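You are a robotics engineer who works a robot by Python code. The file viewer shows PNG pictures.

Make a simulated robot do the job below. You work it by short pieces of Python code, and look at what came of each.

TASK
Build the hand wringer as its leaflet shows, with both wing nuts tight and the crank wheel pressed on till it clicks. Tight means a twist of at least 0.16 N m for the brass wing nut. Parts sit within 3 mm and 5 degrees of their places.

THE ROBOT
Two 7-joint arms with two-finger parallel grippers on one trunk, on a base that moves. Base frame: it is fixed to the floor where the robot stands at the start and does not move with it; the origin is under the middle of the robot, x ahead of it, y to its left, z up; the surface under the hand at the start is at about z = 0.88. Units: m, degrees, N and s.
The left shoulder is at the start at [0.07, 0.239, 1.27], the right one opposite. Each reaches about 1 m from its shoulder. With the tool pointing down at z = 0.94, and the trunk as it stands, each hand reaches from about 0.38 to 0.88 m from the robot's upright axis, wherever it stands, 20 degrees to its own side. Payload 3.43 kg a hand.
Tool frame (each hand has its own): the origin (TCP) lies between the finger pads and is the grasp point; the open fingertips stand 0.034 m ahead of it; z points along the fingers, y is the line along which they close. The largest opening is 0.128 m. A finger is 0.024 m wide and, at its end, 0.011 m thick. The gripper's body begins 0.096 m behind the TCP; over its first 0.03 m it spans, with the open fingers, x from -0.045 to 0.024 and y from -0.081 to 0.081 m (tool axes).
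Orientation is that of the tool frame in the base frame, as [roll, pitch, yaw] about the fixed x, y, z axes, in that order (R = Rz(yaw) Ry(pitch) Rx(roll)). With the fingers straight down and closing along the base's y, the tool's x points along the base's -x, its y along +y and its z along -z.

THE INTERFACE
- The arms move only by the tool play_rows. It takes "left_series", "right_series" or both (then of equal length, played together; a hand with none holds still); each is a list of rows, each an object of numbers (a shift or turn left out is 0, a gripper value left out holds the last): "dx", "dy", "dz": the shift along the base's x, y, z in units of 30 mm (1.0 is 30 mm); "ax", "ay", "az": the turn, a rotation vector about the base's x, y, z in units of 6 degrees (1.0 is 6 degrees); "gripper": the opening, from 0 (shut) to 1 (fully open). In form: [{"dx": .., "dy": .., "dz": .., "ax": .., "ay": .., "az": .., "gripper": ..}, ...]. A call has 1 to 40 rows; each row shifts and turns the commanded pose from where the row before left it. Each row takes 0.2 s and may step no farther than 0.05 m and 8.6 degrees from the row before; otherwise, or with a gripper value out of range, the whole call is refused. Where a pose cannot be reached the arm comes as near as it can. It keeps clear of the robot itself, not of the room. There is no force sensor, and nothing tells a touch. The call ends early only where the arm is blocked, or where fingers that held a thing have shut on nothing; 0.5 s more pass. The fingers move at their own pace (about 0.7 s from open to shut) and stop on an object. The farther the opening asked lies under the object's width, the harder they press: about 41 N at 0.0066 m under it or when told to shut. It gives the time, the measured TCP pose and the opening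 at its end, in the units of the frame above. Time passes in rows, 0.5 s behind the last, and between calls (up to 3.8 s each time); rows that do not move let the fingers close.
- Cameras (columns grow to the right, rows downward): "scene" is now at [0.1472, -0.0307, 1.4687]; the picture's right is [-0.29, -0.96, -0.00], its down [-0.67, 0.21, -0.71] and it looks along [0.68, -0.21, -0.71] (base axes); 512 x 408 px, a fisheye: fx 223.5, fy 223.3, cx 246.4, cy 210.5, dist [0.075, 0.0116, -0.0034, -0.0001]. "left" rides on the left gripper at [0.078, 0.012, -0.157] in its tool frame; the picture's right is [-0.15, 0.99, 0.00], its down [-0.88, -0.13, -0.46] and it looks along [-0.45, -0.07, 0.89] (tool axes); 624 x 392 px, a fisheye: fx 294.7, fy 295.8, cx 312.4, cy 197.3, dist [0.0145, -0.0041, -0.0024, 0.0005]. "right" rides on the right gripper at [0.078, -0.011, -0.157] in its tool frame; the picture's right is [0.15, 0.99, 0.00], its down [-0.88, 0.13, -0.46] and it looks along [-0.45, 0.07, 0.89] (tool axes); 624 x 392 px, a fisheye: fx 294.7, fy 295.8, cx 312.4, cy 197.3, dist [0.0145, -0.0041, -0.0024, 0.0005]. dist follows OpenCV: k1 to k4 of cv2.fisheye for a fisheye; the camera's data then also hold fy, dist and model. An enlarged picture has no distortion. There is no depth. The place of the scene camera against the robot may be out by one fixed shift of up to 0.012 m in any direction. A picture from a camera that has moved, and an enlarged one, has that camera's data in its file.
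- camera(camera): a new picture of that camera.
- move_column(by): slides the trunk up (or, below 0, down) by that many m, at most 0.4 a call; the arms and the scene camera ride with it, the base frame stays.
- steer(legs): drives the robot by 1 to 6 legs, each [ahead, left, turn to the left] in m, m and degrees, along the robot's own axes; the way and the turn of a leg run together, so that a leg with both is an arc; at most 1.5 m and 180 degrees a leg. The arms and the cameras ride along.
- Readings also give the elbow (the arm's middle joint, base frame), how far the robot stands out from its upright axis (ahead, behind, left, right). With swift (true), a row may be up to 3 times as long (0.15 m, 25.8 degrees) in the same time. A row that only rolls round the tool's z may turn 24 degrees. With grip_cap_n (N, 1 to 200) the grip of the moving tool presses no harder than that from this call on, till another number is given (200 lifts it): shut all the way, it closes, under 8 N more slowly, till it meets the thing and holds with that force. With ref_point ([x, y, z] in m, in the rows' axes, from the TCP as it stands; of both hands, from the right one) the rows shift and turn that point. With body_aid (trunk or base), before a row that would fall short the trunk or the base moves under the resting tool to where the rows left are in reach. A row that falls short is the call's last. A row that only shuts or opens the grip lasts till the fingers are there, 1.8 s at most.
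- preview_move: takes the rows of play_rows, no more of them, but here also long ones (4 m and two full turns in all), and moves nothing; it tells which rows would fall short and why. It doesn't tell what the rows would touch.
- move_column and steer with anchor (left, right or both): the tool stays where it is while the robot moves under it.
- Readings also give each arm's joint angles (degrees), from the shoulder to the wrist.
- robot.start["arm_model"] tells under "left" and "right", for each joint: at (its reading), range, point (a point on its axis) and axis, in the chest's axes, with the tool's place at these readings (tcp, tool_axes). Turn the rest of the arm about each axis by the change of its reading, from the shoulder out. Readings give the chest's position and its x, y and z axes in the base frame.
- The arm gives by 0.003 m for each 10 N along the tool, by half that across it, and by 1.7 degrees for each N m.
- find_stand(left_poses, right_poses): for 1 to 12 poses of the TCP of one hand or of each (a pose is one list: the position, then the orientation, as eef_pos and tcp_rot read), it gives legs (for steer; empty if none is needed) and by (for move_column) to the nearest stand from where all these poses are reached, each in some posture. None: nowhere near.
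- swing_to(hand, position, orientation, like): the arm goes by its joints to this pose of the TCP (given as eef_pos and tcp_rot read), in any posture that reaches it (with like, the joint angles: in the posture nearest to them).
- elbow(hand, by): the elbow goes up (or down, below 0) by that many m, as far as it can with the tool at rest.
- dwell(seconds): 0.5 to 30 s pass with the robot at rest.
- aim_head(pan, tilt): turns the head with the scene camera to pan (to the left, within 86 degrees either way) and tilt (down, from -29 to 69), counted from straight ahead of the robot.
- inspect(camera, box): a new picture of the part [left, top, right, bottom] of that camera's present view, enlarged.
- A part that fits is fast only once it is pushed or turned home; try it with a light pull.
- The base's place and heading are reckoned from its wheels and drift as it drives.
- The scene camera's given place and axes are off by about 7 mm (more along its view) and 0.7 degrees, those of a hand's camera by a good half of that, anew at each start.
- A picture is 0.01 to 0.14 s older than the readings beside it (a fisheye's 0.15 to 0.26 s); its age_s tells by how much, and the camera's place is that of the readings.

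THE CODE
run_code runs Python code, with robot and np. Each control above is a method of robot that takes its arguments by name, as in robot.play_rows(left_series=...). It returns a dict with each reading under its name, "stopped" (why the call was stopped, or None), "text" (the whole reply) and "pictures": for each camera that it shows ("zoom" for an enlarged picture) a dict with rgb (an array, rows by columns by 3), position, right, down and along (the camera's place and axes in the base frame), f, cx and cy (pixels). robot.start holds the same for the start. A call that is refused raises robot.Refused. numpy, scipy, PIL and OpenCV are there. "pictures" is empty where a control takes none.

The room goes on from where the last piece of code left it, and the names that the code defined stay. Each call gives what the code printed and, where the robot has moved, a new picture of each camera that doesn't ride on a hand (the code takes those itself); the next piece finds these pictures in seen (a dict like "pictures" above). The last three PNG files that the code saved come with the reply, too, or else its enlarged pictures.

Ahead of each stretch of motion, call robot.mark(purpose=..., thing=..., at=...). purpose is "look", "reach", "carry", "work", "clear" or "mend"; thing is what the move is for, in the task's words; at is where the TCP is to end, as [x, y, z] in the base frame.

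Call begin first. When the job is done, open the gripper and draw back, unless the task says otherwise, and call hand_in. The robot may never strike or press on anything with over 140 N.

Request:
begin()

```text
The code runs in /workdir/runs/start0.
time_s: 0.0
left_eef_pos: [0.6653, 0.0312, 1.1895]
left_tcp_rot: [179.8, 0.0, 180.0]
left_gripper_width: 0.1282
left_joint angles: [98.2, 13.7, -78.0, 76.1, -85.6, 105.2, -116.2]
left_elbow: [0.4923, 0.3098, 1.3378]
right_eef_pos: [0.3752, -0.4356, 1.2433]
right_tcp_rot: [180.0, -0.1, -179.9]
right_gripper_width: 0.1278
right_joint angles: [116.7, 79.3, -80.2, 125.7, -63.1, 115.3, -127.0]
right_elbow: [0.1673, -0.6531, 1.3236]
trunk travel left (down, up): [-0.75, 0.19]
robot x, y, heading: [-0.0016, 0.0037, 0.0]
stands out: [0.718, 0.299, 0.386, 0.732]
chest position: [0.0047, -0.0024, 1.2696]
chest axes: [[1.0, 0.0, -0.0037], [0.0, 1.0, 0.0017], [0.0037, -0.0017, 1.0]]
head pan, tilt: [-17.1, 44.6]
at 0 s; pictures: scene
```

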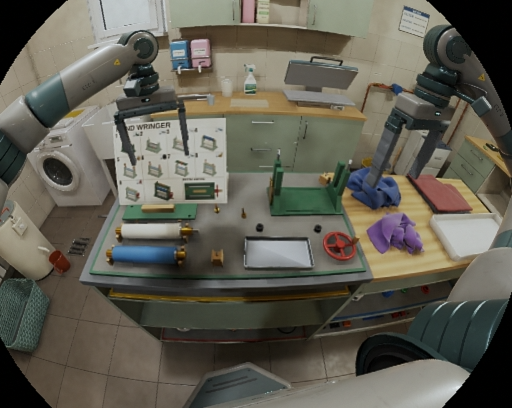

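```python
from PIL import Image
print(robot.start.keys())
print(robot.start['text'])
def save(p,name,scale=1):
    im=Image.fromarray(p['rgb'].astype(np.uint8))
    if scale!=1: im=im.resize((int(im.width*scale),int(im.height*scale)),Image.LANCZOS)
    im.save(name)
r=robot.inspect(camera='scene',box=[105,110,235,215]); z1=r['pictures']['zoom']; print(z1['rgb'].shape, {k:v for k,v in z1.items() if k!='rgb'})
save(z1,'z1.png')
r=robot.inspect(camera='scene',box=[85,185,245,295]); z2=r['pictures']['zoom'];save(z2,'z2.png')
r=robot.inspect(camera='scene',box=[225,140,385,290]); z3=r['pictures']['zoom'];save(z3,'z3.png')
```

```text
dict_keys(['stopped', 'text', 'time_s', 'left_eef_pos', 'left_tcp_rot', 'left_gripper_width', 'left_joint angles', 'left_elbow', 'right_eef_pos', 'right_tcp_rot', 'right_gripper_width', 'right_joint angles', 'right_elbow', 'trunk travel left (down, up)', 'robot x, y, heading', 'stands out', 'chest position', 'chest axes', 'head pan, tilt', 'pictures', 'arm_model'])
time_s: 0.0
left_eef_pos: [0.6653, 0.0312, 1.1895]
left_tcp_rot: [179.8, 0.0, 180.0]
left_gripper_width: 0.1282
left_joint angles: [98.2, 13.7, -78.0, 76.1, -85.6, 105.2, -116.2]
left_elbow: [0.4923, 0.3098, 1.3378]
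right_eef_pos: [0.3752, -0.4356, 1.2433]
right_tcp_rot: [180.0, -0.1, -179.9]
right_gripper_width: 0.1278
right_joint angles: [116.7, 79.3, -80.2, 125.7, -63.1, 115.3, -127.0]
right_elbow: [0.1673, -0.6531, 1.3236]
trunk travel left (down, up): [-0.75, 0.19]
robot x, y, heading: [-0.0016, 0.0037, 0.0]
stands out: [0.718, 0.299, 0.386, 0.732]
chest position: [0.0047, -0.0024, 1.2696]
chest axes: [[1.0, 0.0, -0.0037], [0.0, 1.0, 0.0017], [0.0037, -0.0017, 1.0]]
head pan, tilt: [-17.1, 44.6]
(512, 512, 3) {'position': array([ 0.1472, -0.0307,  1.4687]), 'right': array([-2.934e-01, -9.560e-01, -5.000e-04]), 'down': array([-0.6744,  0.2074, -0.7087]), 'along': array([ 0.6776, -0.2076, -0.7055]), 'f': 733.5, 'cx': 549.2, 'cy': 443.1, 'age_s': 0.206}
at 0 s; pictures: z1.png, z2.png, z3.png
```

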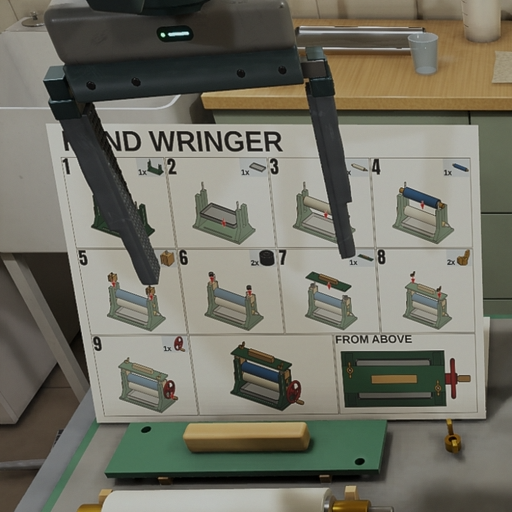

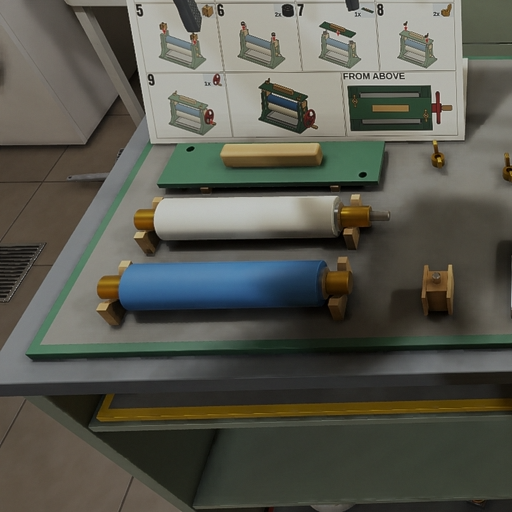

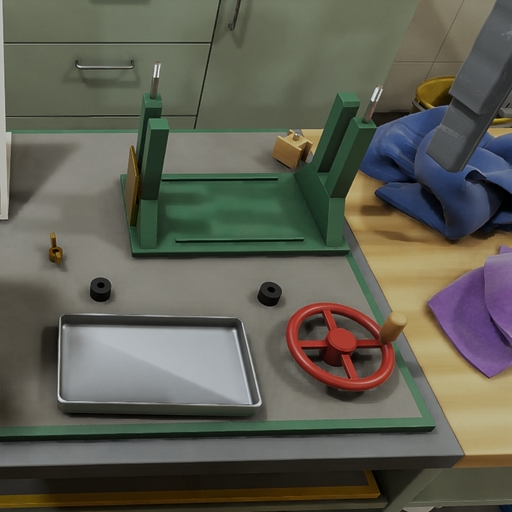

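```python
def zoom(box,name=None,cam='scene',scale=1):
    r=robot.inspect(camera=cam,box=[int(b) for b in box]); z=r['pictures']['zoom']
    if name: save(z,name,scale)
    return z
def cam(c,name=None,scale=1):
    r=robot.camera(camera=c); p=r['pictures'][c]
    if name: save(p,name,scale)
    return p
def tile(ps,name,cols=2):
    ims=[Image.fromarray(p['rgb'].astype(np.uint8)) if isinstance(p,dict) else p for p in ps]
    w=max(i.width for i in ims);h=max(i.height for i in ims)
    rows=(len(ims)+cols-1)//cols
    T=Image.new('RGB',(w*cols,h*rows))
    for k,i in enumerate(ims): T.paste(i,((k%cols)*w,(k//cols)*h))
    T.save(name)
zs=[zoom(b) for b in ([112,125,172,185],[168,125,228,185],[112,155,172,215],[168,155,228,215])]
tile(zs,'leaf.png')
L0=cam('left','L0.png',2); R0=cam('right','R0.png',2)
S0=cam('scene')
print({k:v for k,v in L0.items() if k!='rgb'})
print({k:v for k,v in S0.items() if k!='rgb'})
print(robot.start['arm_model'])
```

```text
{'position': array([0.5895, 0.0425, 1.3453]), 'right': array([1.471e-01, 9.891e-01, 1.000e-04]), 'down': array([ 0.8809, -0.1311,  0.4548]), 'along': array([ 0.4498, -0.0668, -0.8906]), 'f': 294.7, 'cx': 312.4, 'cy': 197.3, 'fy': 295.8, 'dist': array([ 0.0145, -0.0041, -0.0024,  0.0005]), 'model': 'fisheye', 'age_s': 0.17}
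{'position': array([ 0.1472, -0.0307,  1.4687]), 'right': array([-2.934e-01, -9.560e-01, -5.000e-04]), 'down': array([-0.6744,  0.2074, -0.7087]), 'along': array([ 0.6776, -0.2076, -0.7055]), 'f': 223.5, 'cx': 246.4, 'cy': 210.5, 'fy': 223.3, 'dist': array([ 0.075 ,  0.0116, -0.0034, -0.0001]), 'model': 'fisheye', 'age_s': 0.206}
{'left': {'at': [98.15, 13.68, -78.01, 76.1, -85.57, 105.25, -116.16], 'range': [[-66.0, 170.0], [-23.0, 147.0], [-147.0, 147.0], [2.0, 144.0], [-164.0, 164.0], [-115.0, 115.0], [-172.0, 172.0]], 'point': [[0.0653, 0.1654, 0.0003], [0.0653, 0.2416, 0.0002], [0.1888, 0.272, 0.0183], [0.4836, 0.312, 0.0685], [0.5581, 0.2337, 0.0999], [0.6551, 0.0357, 0.1611], [0.6555, 0.0355, 0.1061]], 'axis': [[0.0, -1.0, 0.0017], [-0.1455, 0.0017, 0.9894], [-0.9613, -0.2367, -0.141], [0.191, -0.2035, -0.9603], [-0.4237, 0.8654, -0.2677], [0.8976, 0.4409, 0.0046], [-0.0063, 0.0023, 1.0]], 'slides': [False, False, False, False, False, False, False], 'tcp': [0.6566, 0.0351, -0.0749], 'tool_axes': [[-1.0, 0.0001, -0.0063], [0.0001, 1.0, -0.0023], [0.0063, -0.0023, -1.0]]}, 'right': {'at': [116.71, 79.3, -80.19, 125.7, -63.14, 115.29, -127.02], 'range': [[-66.0, 170.0], [-23.0, 147.0], [-147.0, 147.0], [2.0, 144.0], [-164.0, 164.0], [-115.0, 115.0], [-172.0, 172.0]], 'point': [[0.0653, -0.1611, 0.0009], [0.0653, -0.2373, 0.001], [0.0866, -0.3635, 0.012], [0.1619, -0.6522, 0.057], [0.2396, -0.5969, 0.1167], [0.3636, -0.4314, 0.2149], [0.364, -0.4316, 0.1599]], 'axis': [[0.0, -1.0, 0.0017], [0.4528, -0.0015, -0.8916], [0.1656, -0.9825, 0.0858], [-0.5954, -0.0303, 0.8029], [0.5419, 0.7227, 0.4291], [-0.7982, 0.6023, -0.0065], [0.0064, -0.0023, -1.0]], 'slides': [False, False, False, False, False, False, False], 'tcp': [0.3652, -0.432, -0.0211], 'tool_axes': [[-1.0, 0.0003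, -0.0064], [0.0003, 1.0, -0.0023], [0.0064, -0.0023, -1.0]]}}
at 0 s; pictures: leaf.png, L0.png, R0.png
```

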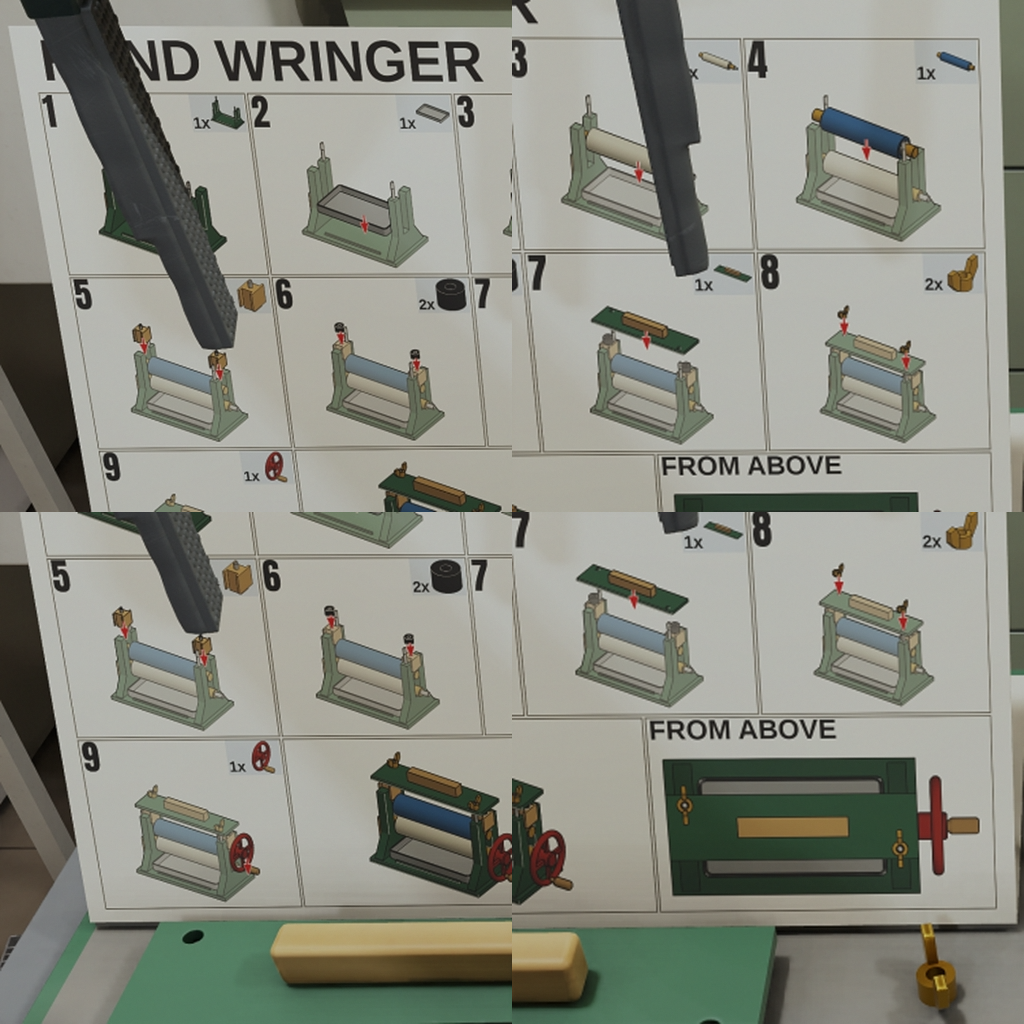

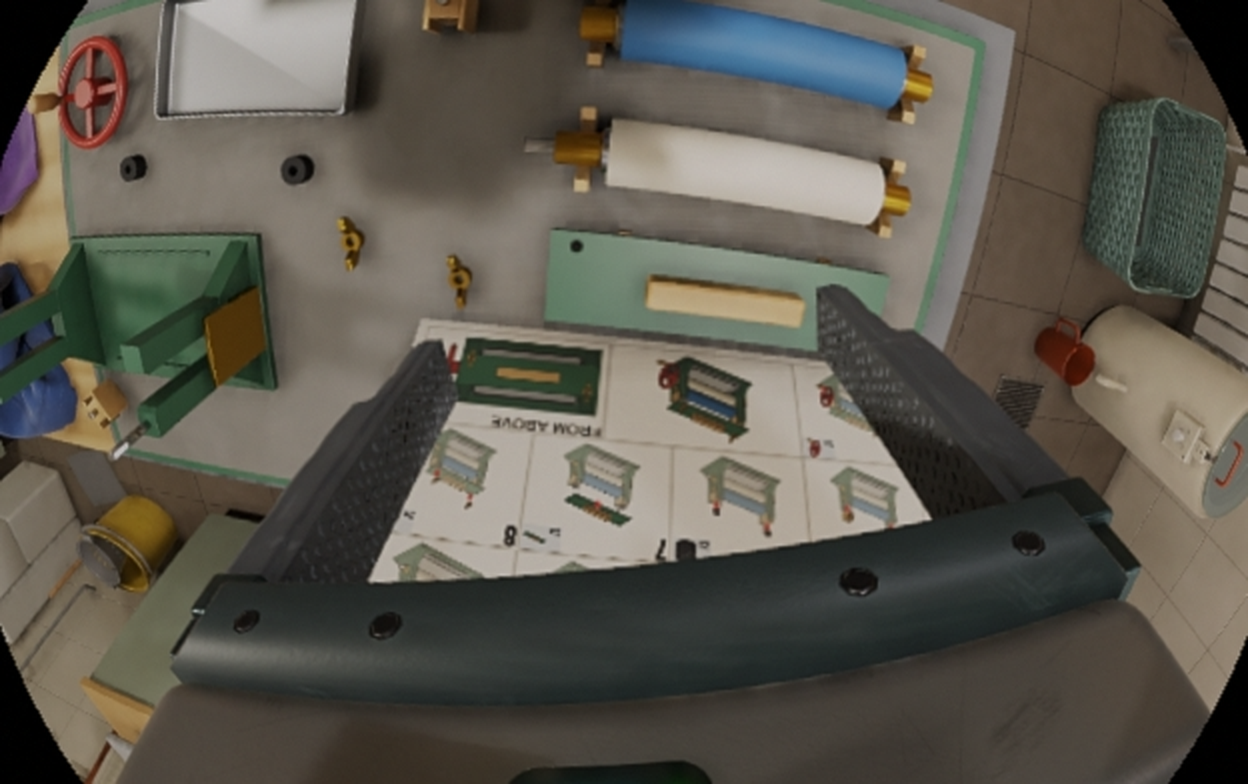

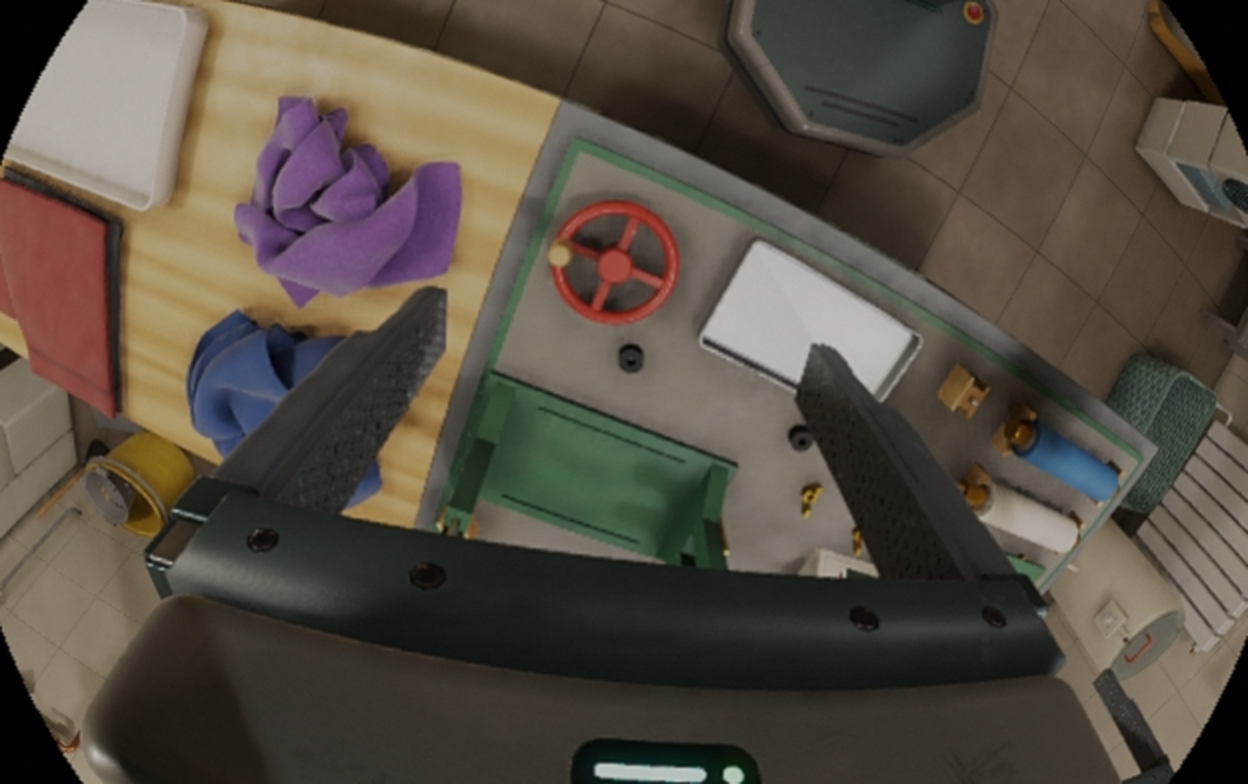

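```python
zs=[zoom(b) for b in ([138,130,170,162],[168,128,200,160],[196,126,228,158],[114,155,146,187])]
tile(zs,'leaf1.png')
zs=[zoom(b) for b in ([140,153,172,185],[168,152,200,184],[196,151,228,183],[118,176,150,208])]
tile(zs,'leaf2.png')
zs=[zoom(b) for b in ([148,176,180,208],[180,172,226,210])]
zs+= [zoom(b,cam='left') for b in ([220,160,310,220],[315,165,440,240])]
tile(zs,'leaf3.png')
```

```text
at 0 s; pictures: leaf1.png, leaf2.png, leaf3.png
```

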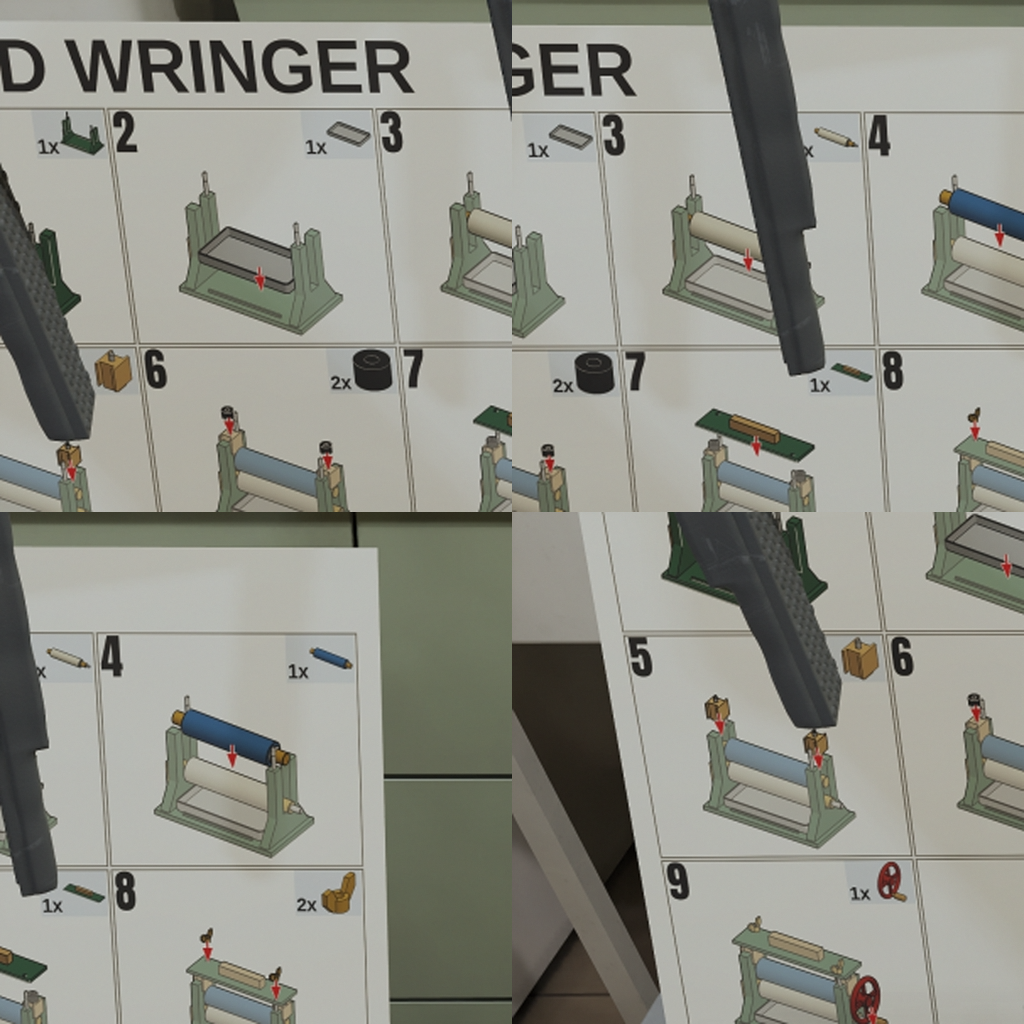

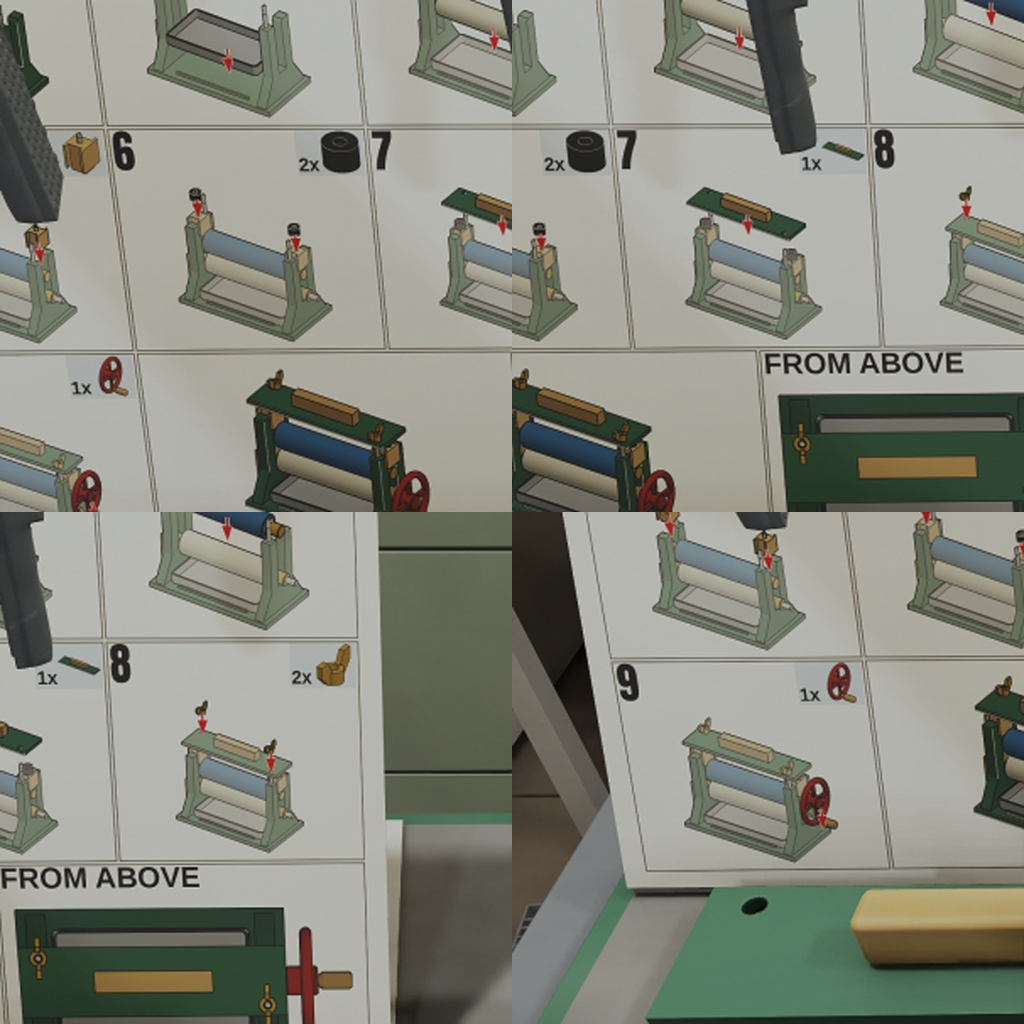

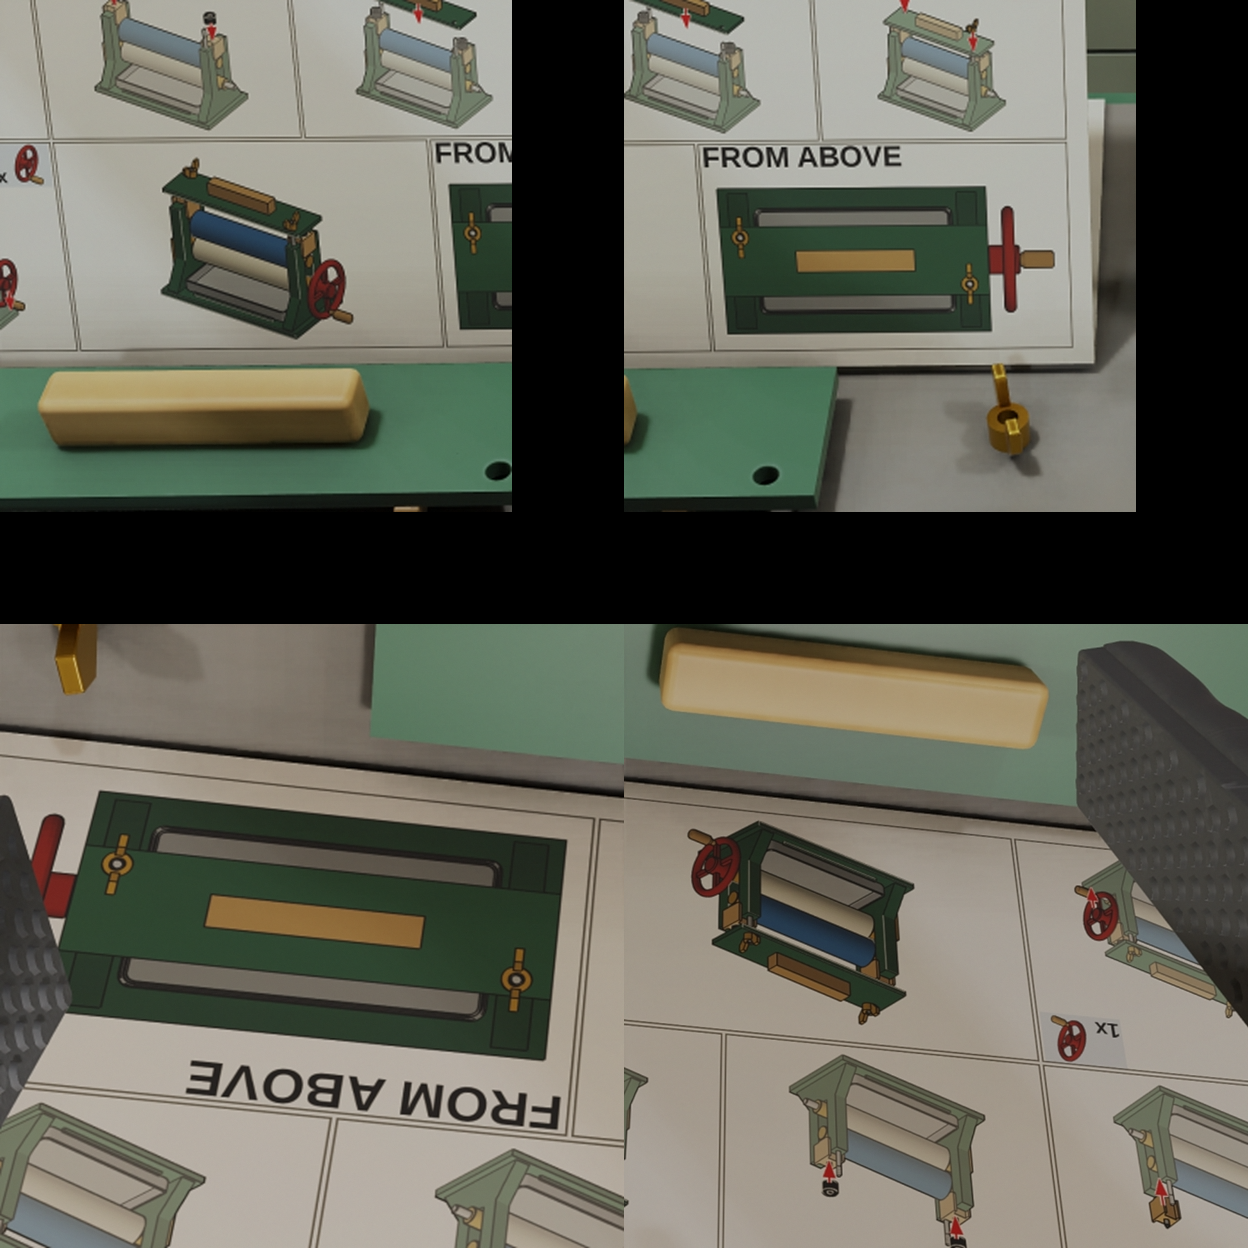

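```python
Z={}
Z['s_frL']=zoom([255,142,305,222]);Z['s_frR']=zoom([305,150,365,222]);Z['s_wheel']=zoom([315,220,367,270]);Z['s_blk']=zoom([200,240,236,276])
tile([Z[k] for k in ('s_frL','s_frR','s_wheel','s_blk')],'a.png')
Z['s_tray']=zoom([236,215,320,285]);Z['s_shaft']=zoom([170,215,206,251]);Z['s_nuts']=zoom([208,195,268,240]);Z['s_blk2']=zoom([310,162,346,198])
tile([Z[k] for k in ('s_tray','s_shaft','s_nuts','s_blk2')],'b.png')
Z['l_fr']=zoom([0,100,150,240],cam='left');Z['l_shaft']=zoom([255,45,320,110],cam='left');Z['r_fr']=zoom([210,170,380,300],cam='right');Z['r_wheel']=zoom([265,92,350,190],cam='right')
tile([Z[k] for k in ('l_fr','l_shaft','r_fr','r_wheel')],'c.png')
```

```text
at 0 s; pictures: a.png, b.png, c.png
```

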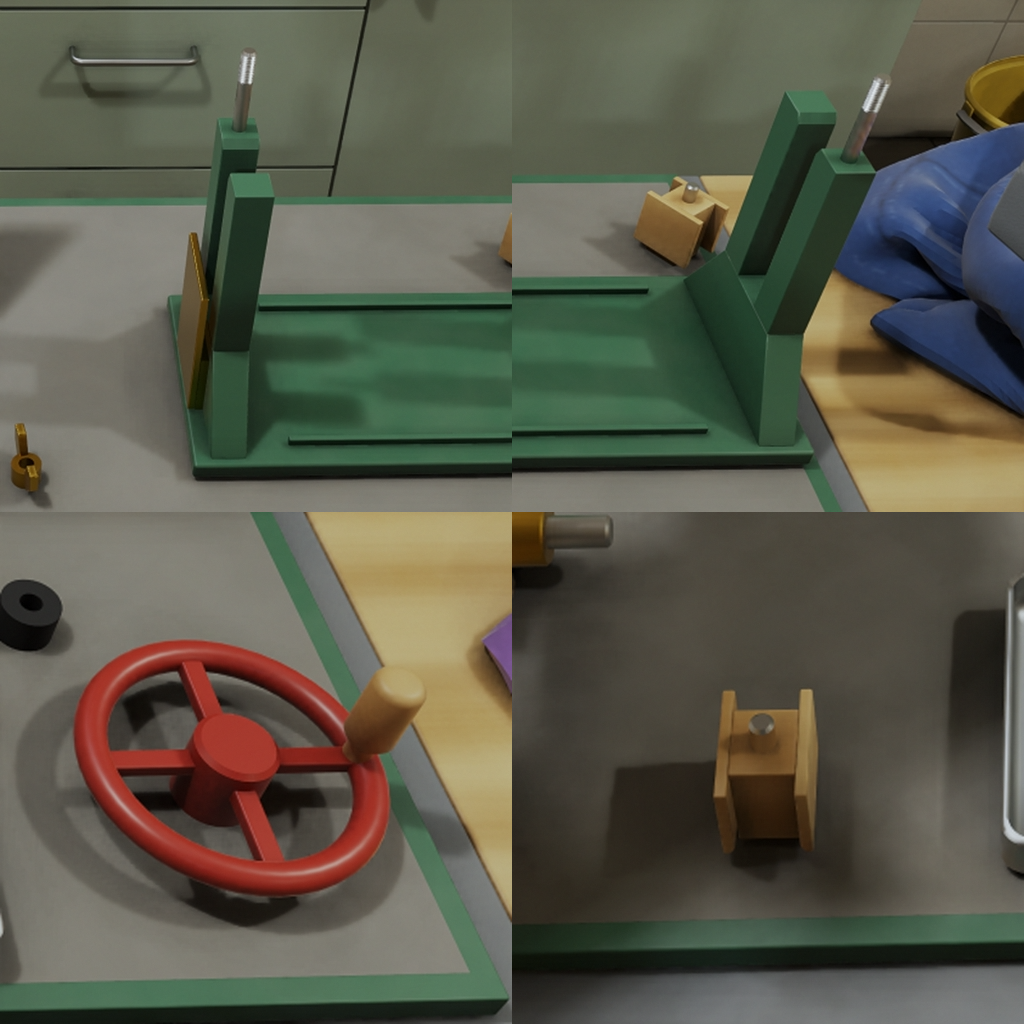

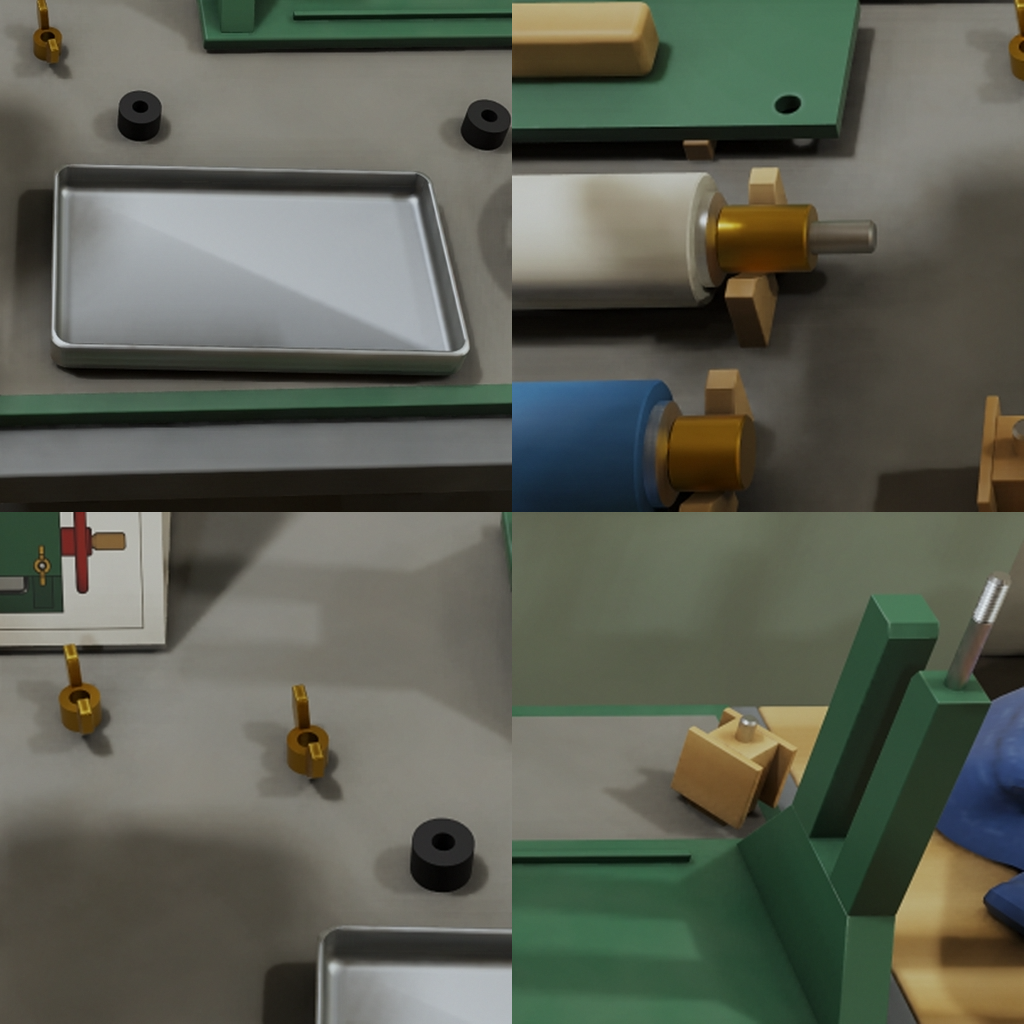

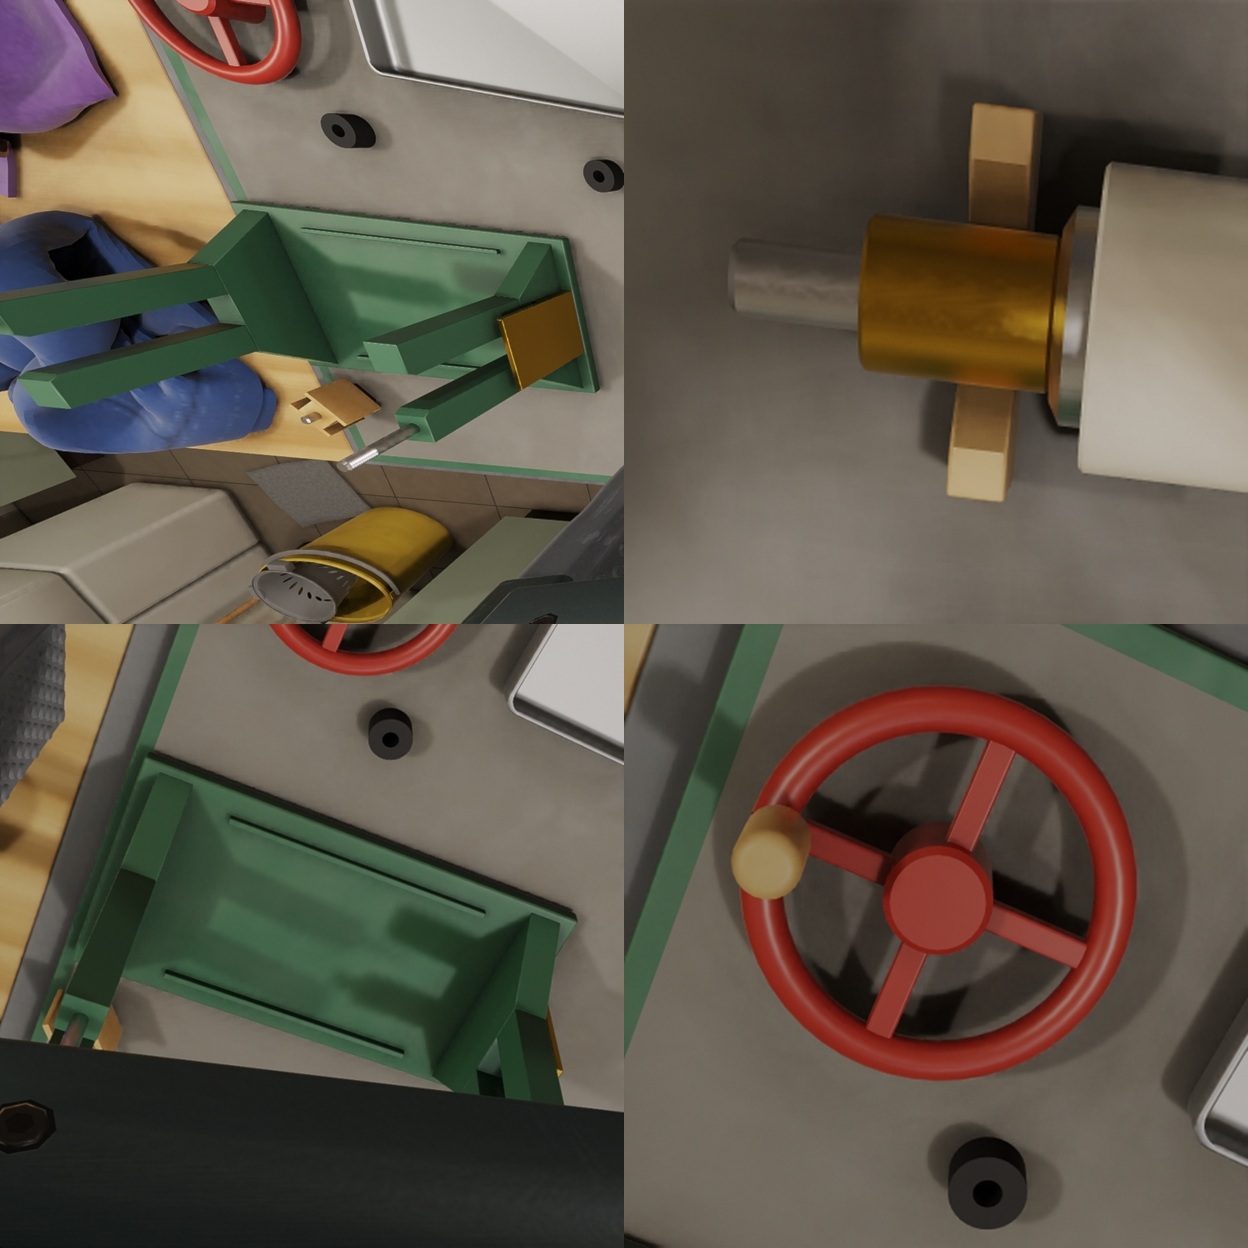

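```python
import cv2, pickle
from scipy.spatial.transform import Rotation as Rot
from scipy.optimize import least_squares
from PIL import ImageDraw
np.set_printoptions(precision=4,suppress=True,linewidth=150)
CORR={'scene':np.zeros(6),'left':np.zeros(6),'right':np.zeros(6)}
for k in Z: Z[k]['cam']={'s':'scene','l':'left','r':'right'}[k[0]]
L0['cam']='left';R0['cam']='right';S0['cam']='scene'
for z in (z1,z2,z3): z['cam']='scene'
Z.update(L0=L0,R0=R0,S0=S0,z1=z1,z2=z2,z3=z3)
def pose(p,C=None):
    C=C or CORR
    R=np.array([p['right'],p['down'],p['along']]).T
    U,_,Vt=np.linalg.svd(R);R=U@Vt
    c=C[p['cam']]
    return np.array(p['position'])+R@c[:3], R@Rot.from_rotvec(c[3:]).as_matrix()
def proj(p,X,C=None):
    t,R=pose(p,C);X=np.atleast_2d(X);Y=(X-t)@R
    if p.get('model')=='fisheye':
        r=np.hypot(Y[:,0],Y[:,1]);th=np.arctan2(r,Y[:,2]);k=p['dist']
        td=th*(1+k[0]*th**2+k[1]*th**4+k[2]*th**6+k[3]*th**8)
        s=td/np.maximum(r,1e-12)
        return np.c_[p['cx']+p['f']*Y[:,0]*s,p['cy']+p['fy']*Y[:,1]*s]
    return np.c_[p['cx']+p['f']*Y[:,0]/Y[:,2],p['cy']+p.get('fy',p['f'])*Y[:,1]/Y[:,2]]
def ray(p,u,v,C=None):
    t,R=pose(p,C)
    x=(u-p['cx'])/p['f'];y=(v-p['cy'])/p.get('fy',p['f'])
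    if p.get('model')=='fisheye':
        td=np.hypot(x,y);th=td;k=p['dist']
        for i in range(20): th=td/(1+k[0]*th**2+k[1]*th**4+k[2]*th**6+k[3]*th**8)
        d=np.array([np.sin(th)*x/td,np.sin(th)*y/td,np.cos(th)])
    else:
        d=np.array([x,y,1.]);d/=np.linalg.norm(d)
    return t,R@d
def onz(k,u,v,z):
    t,d=ray(Z[k],u,v);return t+d*(z-t[2])/d[2]
def tri(obs,C=None):
    A=np.zeros((3,3));b=np.zeros(3);rs=[]
    for k,u,v in obs:
        t,d=ray(Z[k],u,v,C);M=np.eye(3)-np.outer(d,d);A+=M;b+=M@t;rs.append((t,M))
    X=np.linalg.solve(A,b)
    return X,[round(float(np.linalg.norm(M@(X-t))*1000),1) for t,M in rs]
def zoom(box,key=None,cam='scene'):
    r=robot.inspect(camera=cam,box=[int(round(b)) for b in box]); z=r['pictures']['zoom'];z['cam']=cam
    if key: Z[key]=z
    return z
def cam(c,key=None):
    r=robot.camera(camera=c); p=r['pictures'][c];p['cam']=c
    if key: Z[key]=p
    return p
for k in Z: print(k,Z[k]['rgb'].shape,Z[k]['f'],Z[k]['cx'],Z[k]['cy'],Z[k]['along'])
print('bufR',tri([('s_wheel',31,90),('l_fr',338,130),('r_wheel',363,569)]))
print('bufL',tri([('s_nuts',443,329),('l_fr',599,176)]))
print('wheel',tri([('s_wheel',235,234),('r_wheel',314,279)]))
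print('studL',tri([('s_frL',249,52),('l_fr',343,465)]))
print('base NL',tri([('s_frL',195,466),('l_fr',567,238),('r_fr',576,295)]))
print('base NR',tri([('s_frR',300,453),('l_fr',232,202),('r_fr',147,134)]))
print('base FL',tri([('s_frL',168,297),('l_fr',596,391)]))
print('shaft',tri([('s_shaft',364,237),('l_shaft',106,275)]))
```

```text
s_frL (512, 512, 3) 1374.0 41.0 439.6 [ 0.6776 -0.2076 -0.7055]
s_frR (512, 512, 3) 1446.1 -359.4 431.2 [ 0.6776 -0.2076 -0.7055]
s_wheel (512, 512, 3) 1826.8 -575.2 -52.5 [ 0.6776 -0.2076 -0.7055]
s_blk (512, 512, 3) 1910.0 505.7 -160.9 [ 0.6776 -0.2076 -0.7055]
s_tray (512, 512, 3) 1289.5 61.4 14.9 [ 0.6776 -0.2076 -0.7055]
s_shaft (512, 512, 3) 1910.0 769.3 56.6 [ 0.6776 -0.2076 -0.7055]
s_nuts (512, 512, 3) 1887.6 328.4 195.7 [ 0.6776 -0.2076 -0.7055]
s_blk2 (512, 512, 3) 1910.0 -476.2 532.1 [ 0.6776 -0.2076 -0.7055]
l_fr (624, 624, 3) 492.8 926.1 396.1 [ 0.4498 -0.0668 -0.8906]
l_shaft (624, 624, 3) 2327.8 530.7 1330.5 [ 0.4498 -0.0668 -0.8906]
r_fr (624, 624, 3) 1006.3 379.2 170.9 [ 0.4494  0.0677 -0.8907]
r_wheel (624, 624, 3) 1783.7 343.7 667.6 [ 0.4494  0.0677 -0.8907]
L0 (392, 624, 3) 294.7 312.4 197.3 [ 0.4498 -0.0668 -0.8906]
R0 (392, 624, 3) 294.7 312.4 197.3 [ 0.4494  0.0677 -0.8907]
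S0 (408, 512, 3) 223.5 246.4 210.5 [ 0.6776 -0.2076 -0.7055]
z1 (512, 512, 3) 733.5 549.2 443.1 [ 0.6776 -0.2076 -0.7055]
z2 (512, 512, 3) 591.8 515.6 159.9 [ 0.6776 -0.2076 -0.7055]
z3 (512, 512, 3) 629.2 62.3 240.3 [ 0.6776 -0.2076 -0.7055]
bufR (array([ 0.5168, -0.4035,  0.9154]), [13.3, 3.6, 10.8])
bufL (array([ 0.5745, -0.205 ,  0.9403]), [1.2, 1.2])
wheel (array([ 0.4319, -0.4333,  0.9219]), [10.5, 10.5])
studL (array([ 0.7007, -0.305 ,  1.1229]), [5.8, 5.8])
base NL (array([ 0.62  , -0.2749,  0.9078]), [16.0, 5.6, 12.4])
base NR (array([ 0.5496, -0.532 ,  0.9098]), [12.8, 2.8, 10.7])
base FL (array([ 0.7469, -0.2927,  0.939 ]), [4.0, 4.0])
shaft (array([ 0.5975, -0.0225,  0.9551]), [1.8, 1.8])
at 0 s; pictures: none, as the robot has not moved
```

```python
import time
t0=time.time()
tile([zoom([175,125,275,225],'r_f1','right'),zoom([370,150,470,250],'r_f2','right'),zoom([155,150,255,250],'l_f1','left'),zoom([380,125,480,225],'l_f2','left')],'a.png')
tile([zoom([360,85,455,195],'s_rg'),zoom([108,85,198,175],'s_lg')],'b.png')
print(time.time()-t0)
import os; print(os.cpu_count())
```

```text
7.689201354980469
2
at 0 s; pictures: a.png, b.png
```

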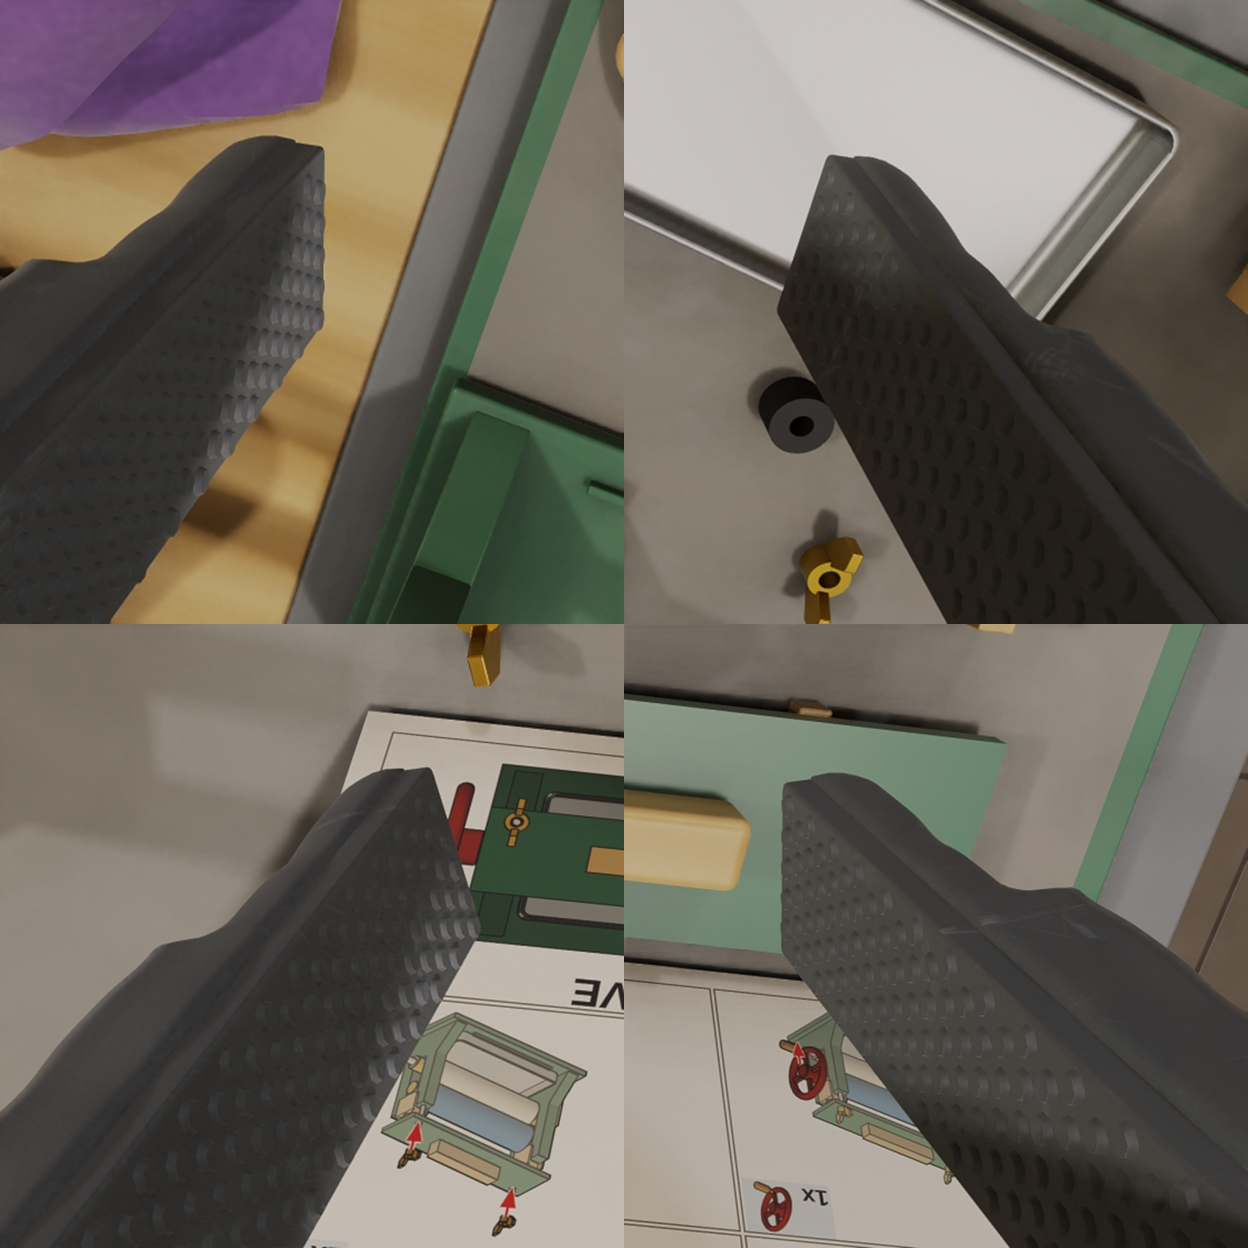

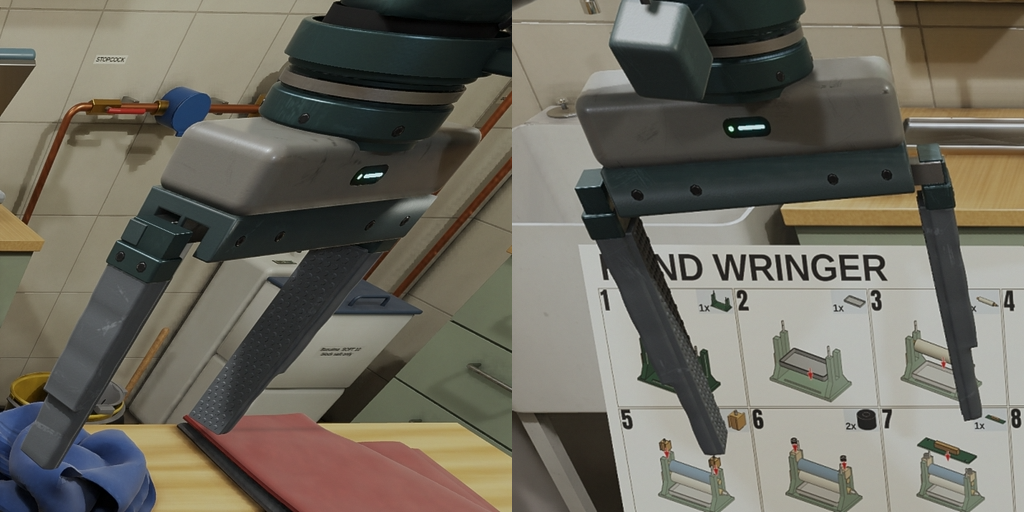

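```python
ST=dict(robot.start)
def Rm(e): return Rot.from_euler('xyz',e,degrees=True).as_matrix()
def tool(h,s=None):
    s=s or ST
    return np.array(s[h+'_eef_pos']),Rm(s[h+'_tcp_rot'])
for h,obs in (('right',[('r_f1',324,147),('r_f1',324,327),('r_f2',204,155),('r_f2',153,311)]),('left',[('l_f1',430,143),('l_f1',481,307),('l_f2',159,158),('l_f2',158,329)])):
    p,R=tool(h)
    for k,u,v in obs:
        t,d=ray(Z[k],u,v);t=R.T@(t-p);d=R.T@d
        print(h,k,t,t+d*(0.034-t[2])/d[2])
tile([zoom([0,0,104,104],'l_a','left'),zoom([80,0,184,104],'l_b','left'),zoom([100,70,240,200],'l_c','left'),zoom([190,0,320,130],'l_d','left')],'a.png')
tile([zoom([265,35,365,135],'r_a','right'),zoom([340,105,440,205],'r_b','right'),zoom([440,165,540,265],'r_c','right'),zoom([490,200,590,300],'r_d','right')],'b.png')
tile([zoom([420,0,520,125],'l_e','left'),zoom([80,215,160,295],'s_a'),zoom([100,175,160,245],'s_b'),zoom([20,130,124,234],'l_f','left')],'c.png')
```

```text
right r_f1 [ 0.0794 -0.0122 -0.1565] [ 0.0143 -0.0642  0.034 ]
right r_f1 [ 0.0794 -0.0122 -0.1565] [-0.0094 -0.0641  0.034 ]
right r_f2 [ 0.0794 -0.0122 -0.1565] [0.013  0.0657 0.034 ]
right r_f2 [ 0.0794 -0.0122 -0.1565] [-0.0103  0.0655  0.034 ]
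left l_f1 [ 0.0758  0.0118 -0.1558] [ 0.0114 -0.0643  0.034 ]
left l_f1 [ 0.0758  0.0118 -0.1558] [-0.0129 -0.0644  0.034 ]
left l_f2 [ 0.0758  0.0118 -0.1558] [0.0113 0.0683 0.034 ]
left l_f2 [ 0.0758  0.0118 -0.1558] [-0.0129  0.0683  0.034 ]
at 0 s; pictures: a.png, b.png, c.png
```

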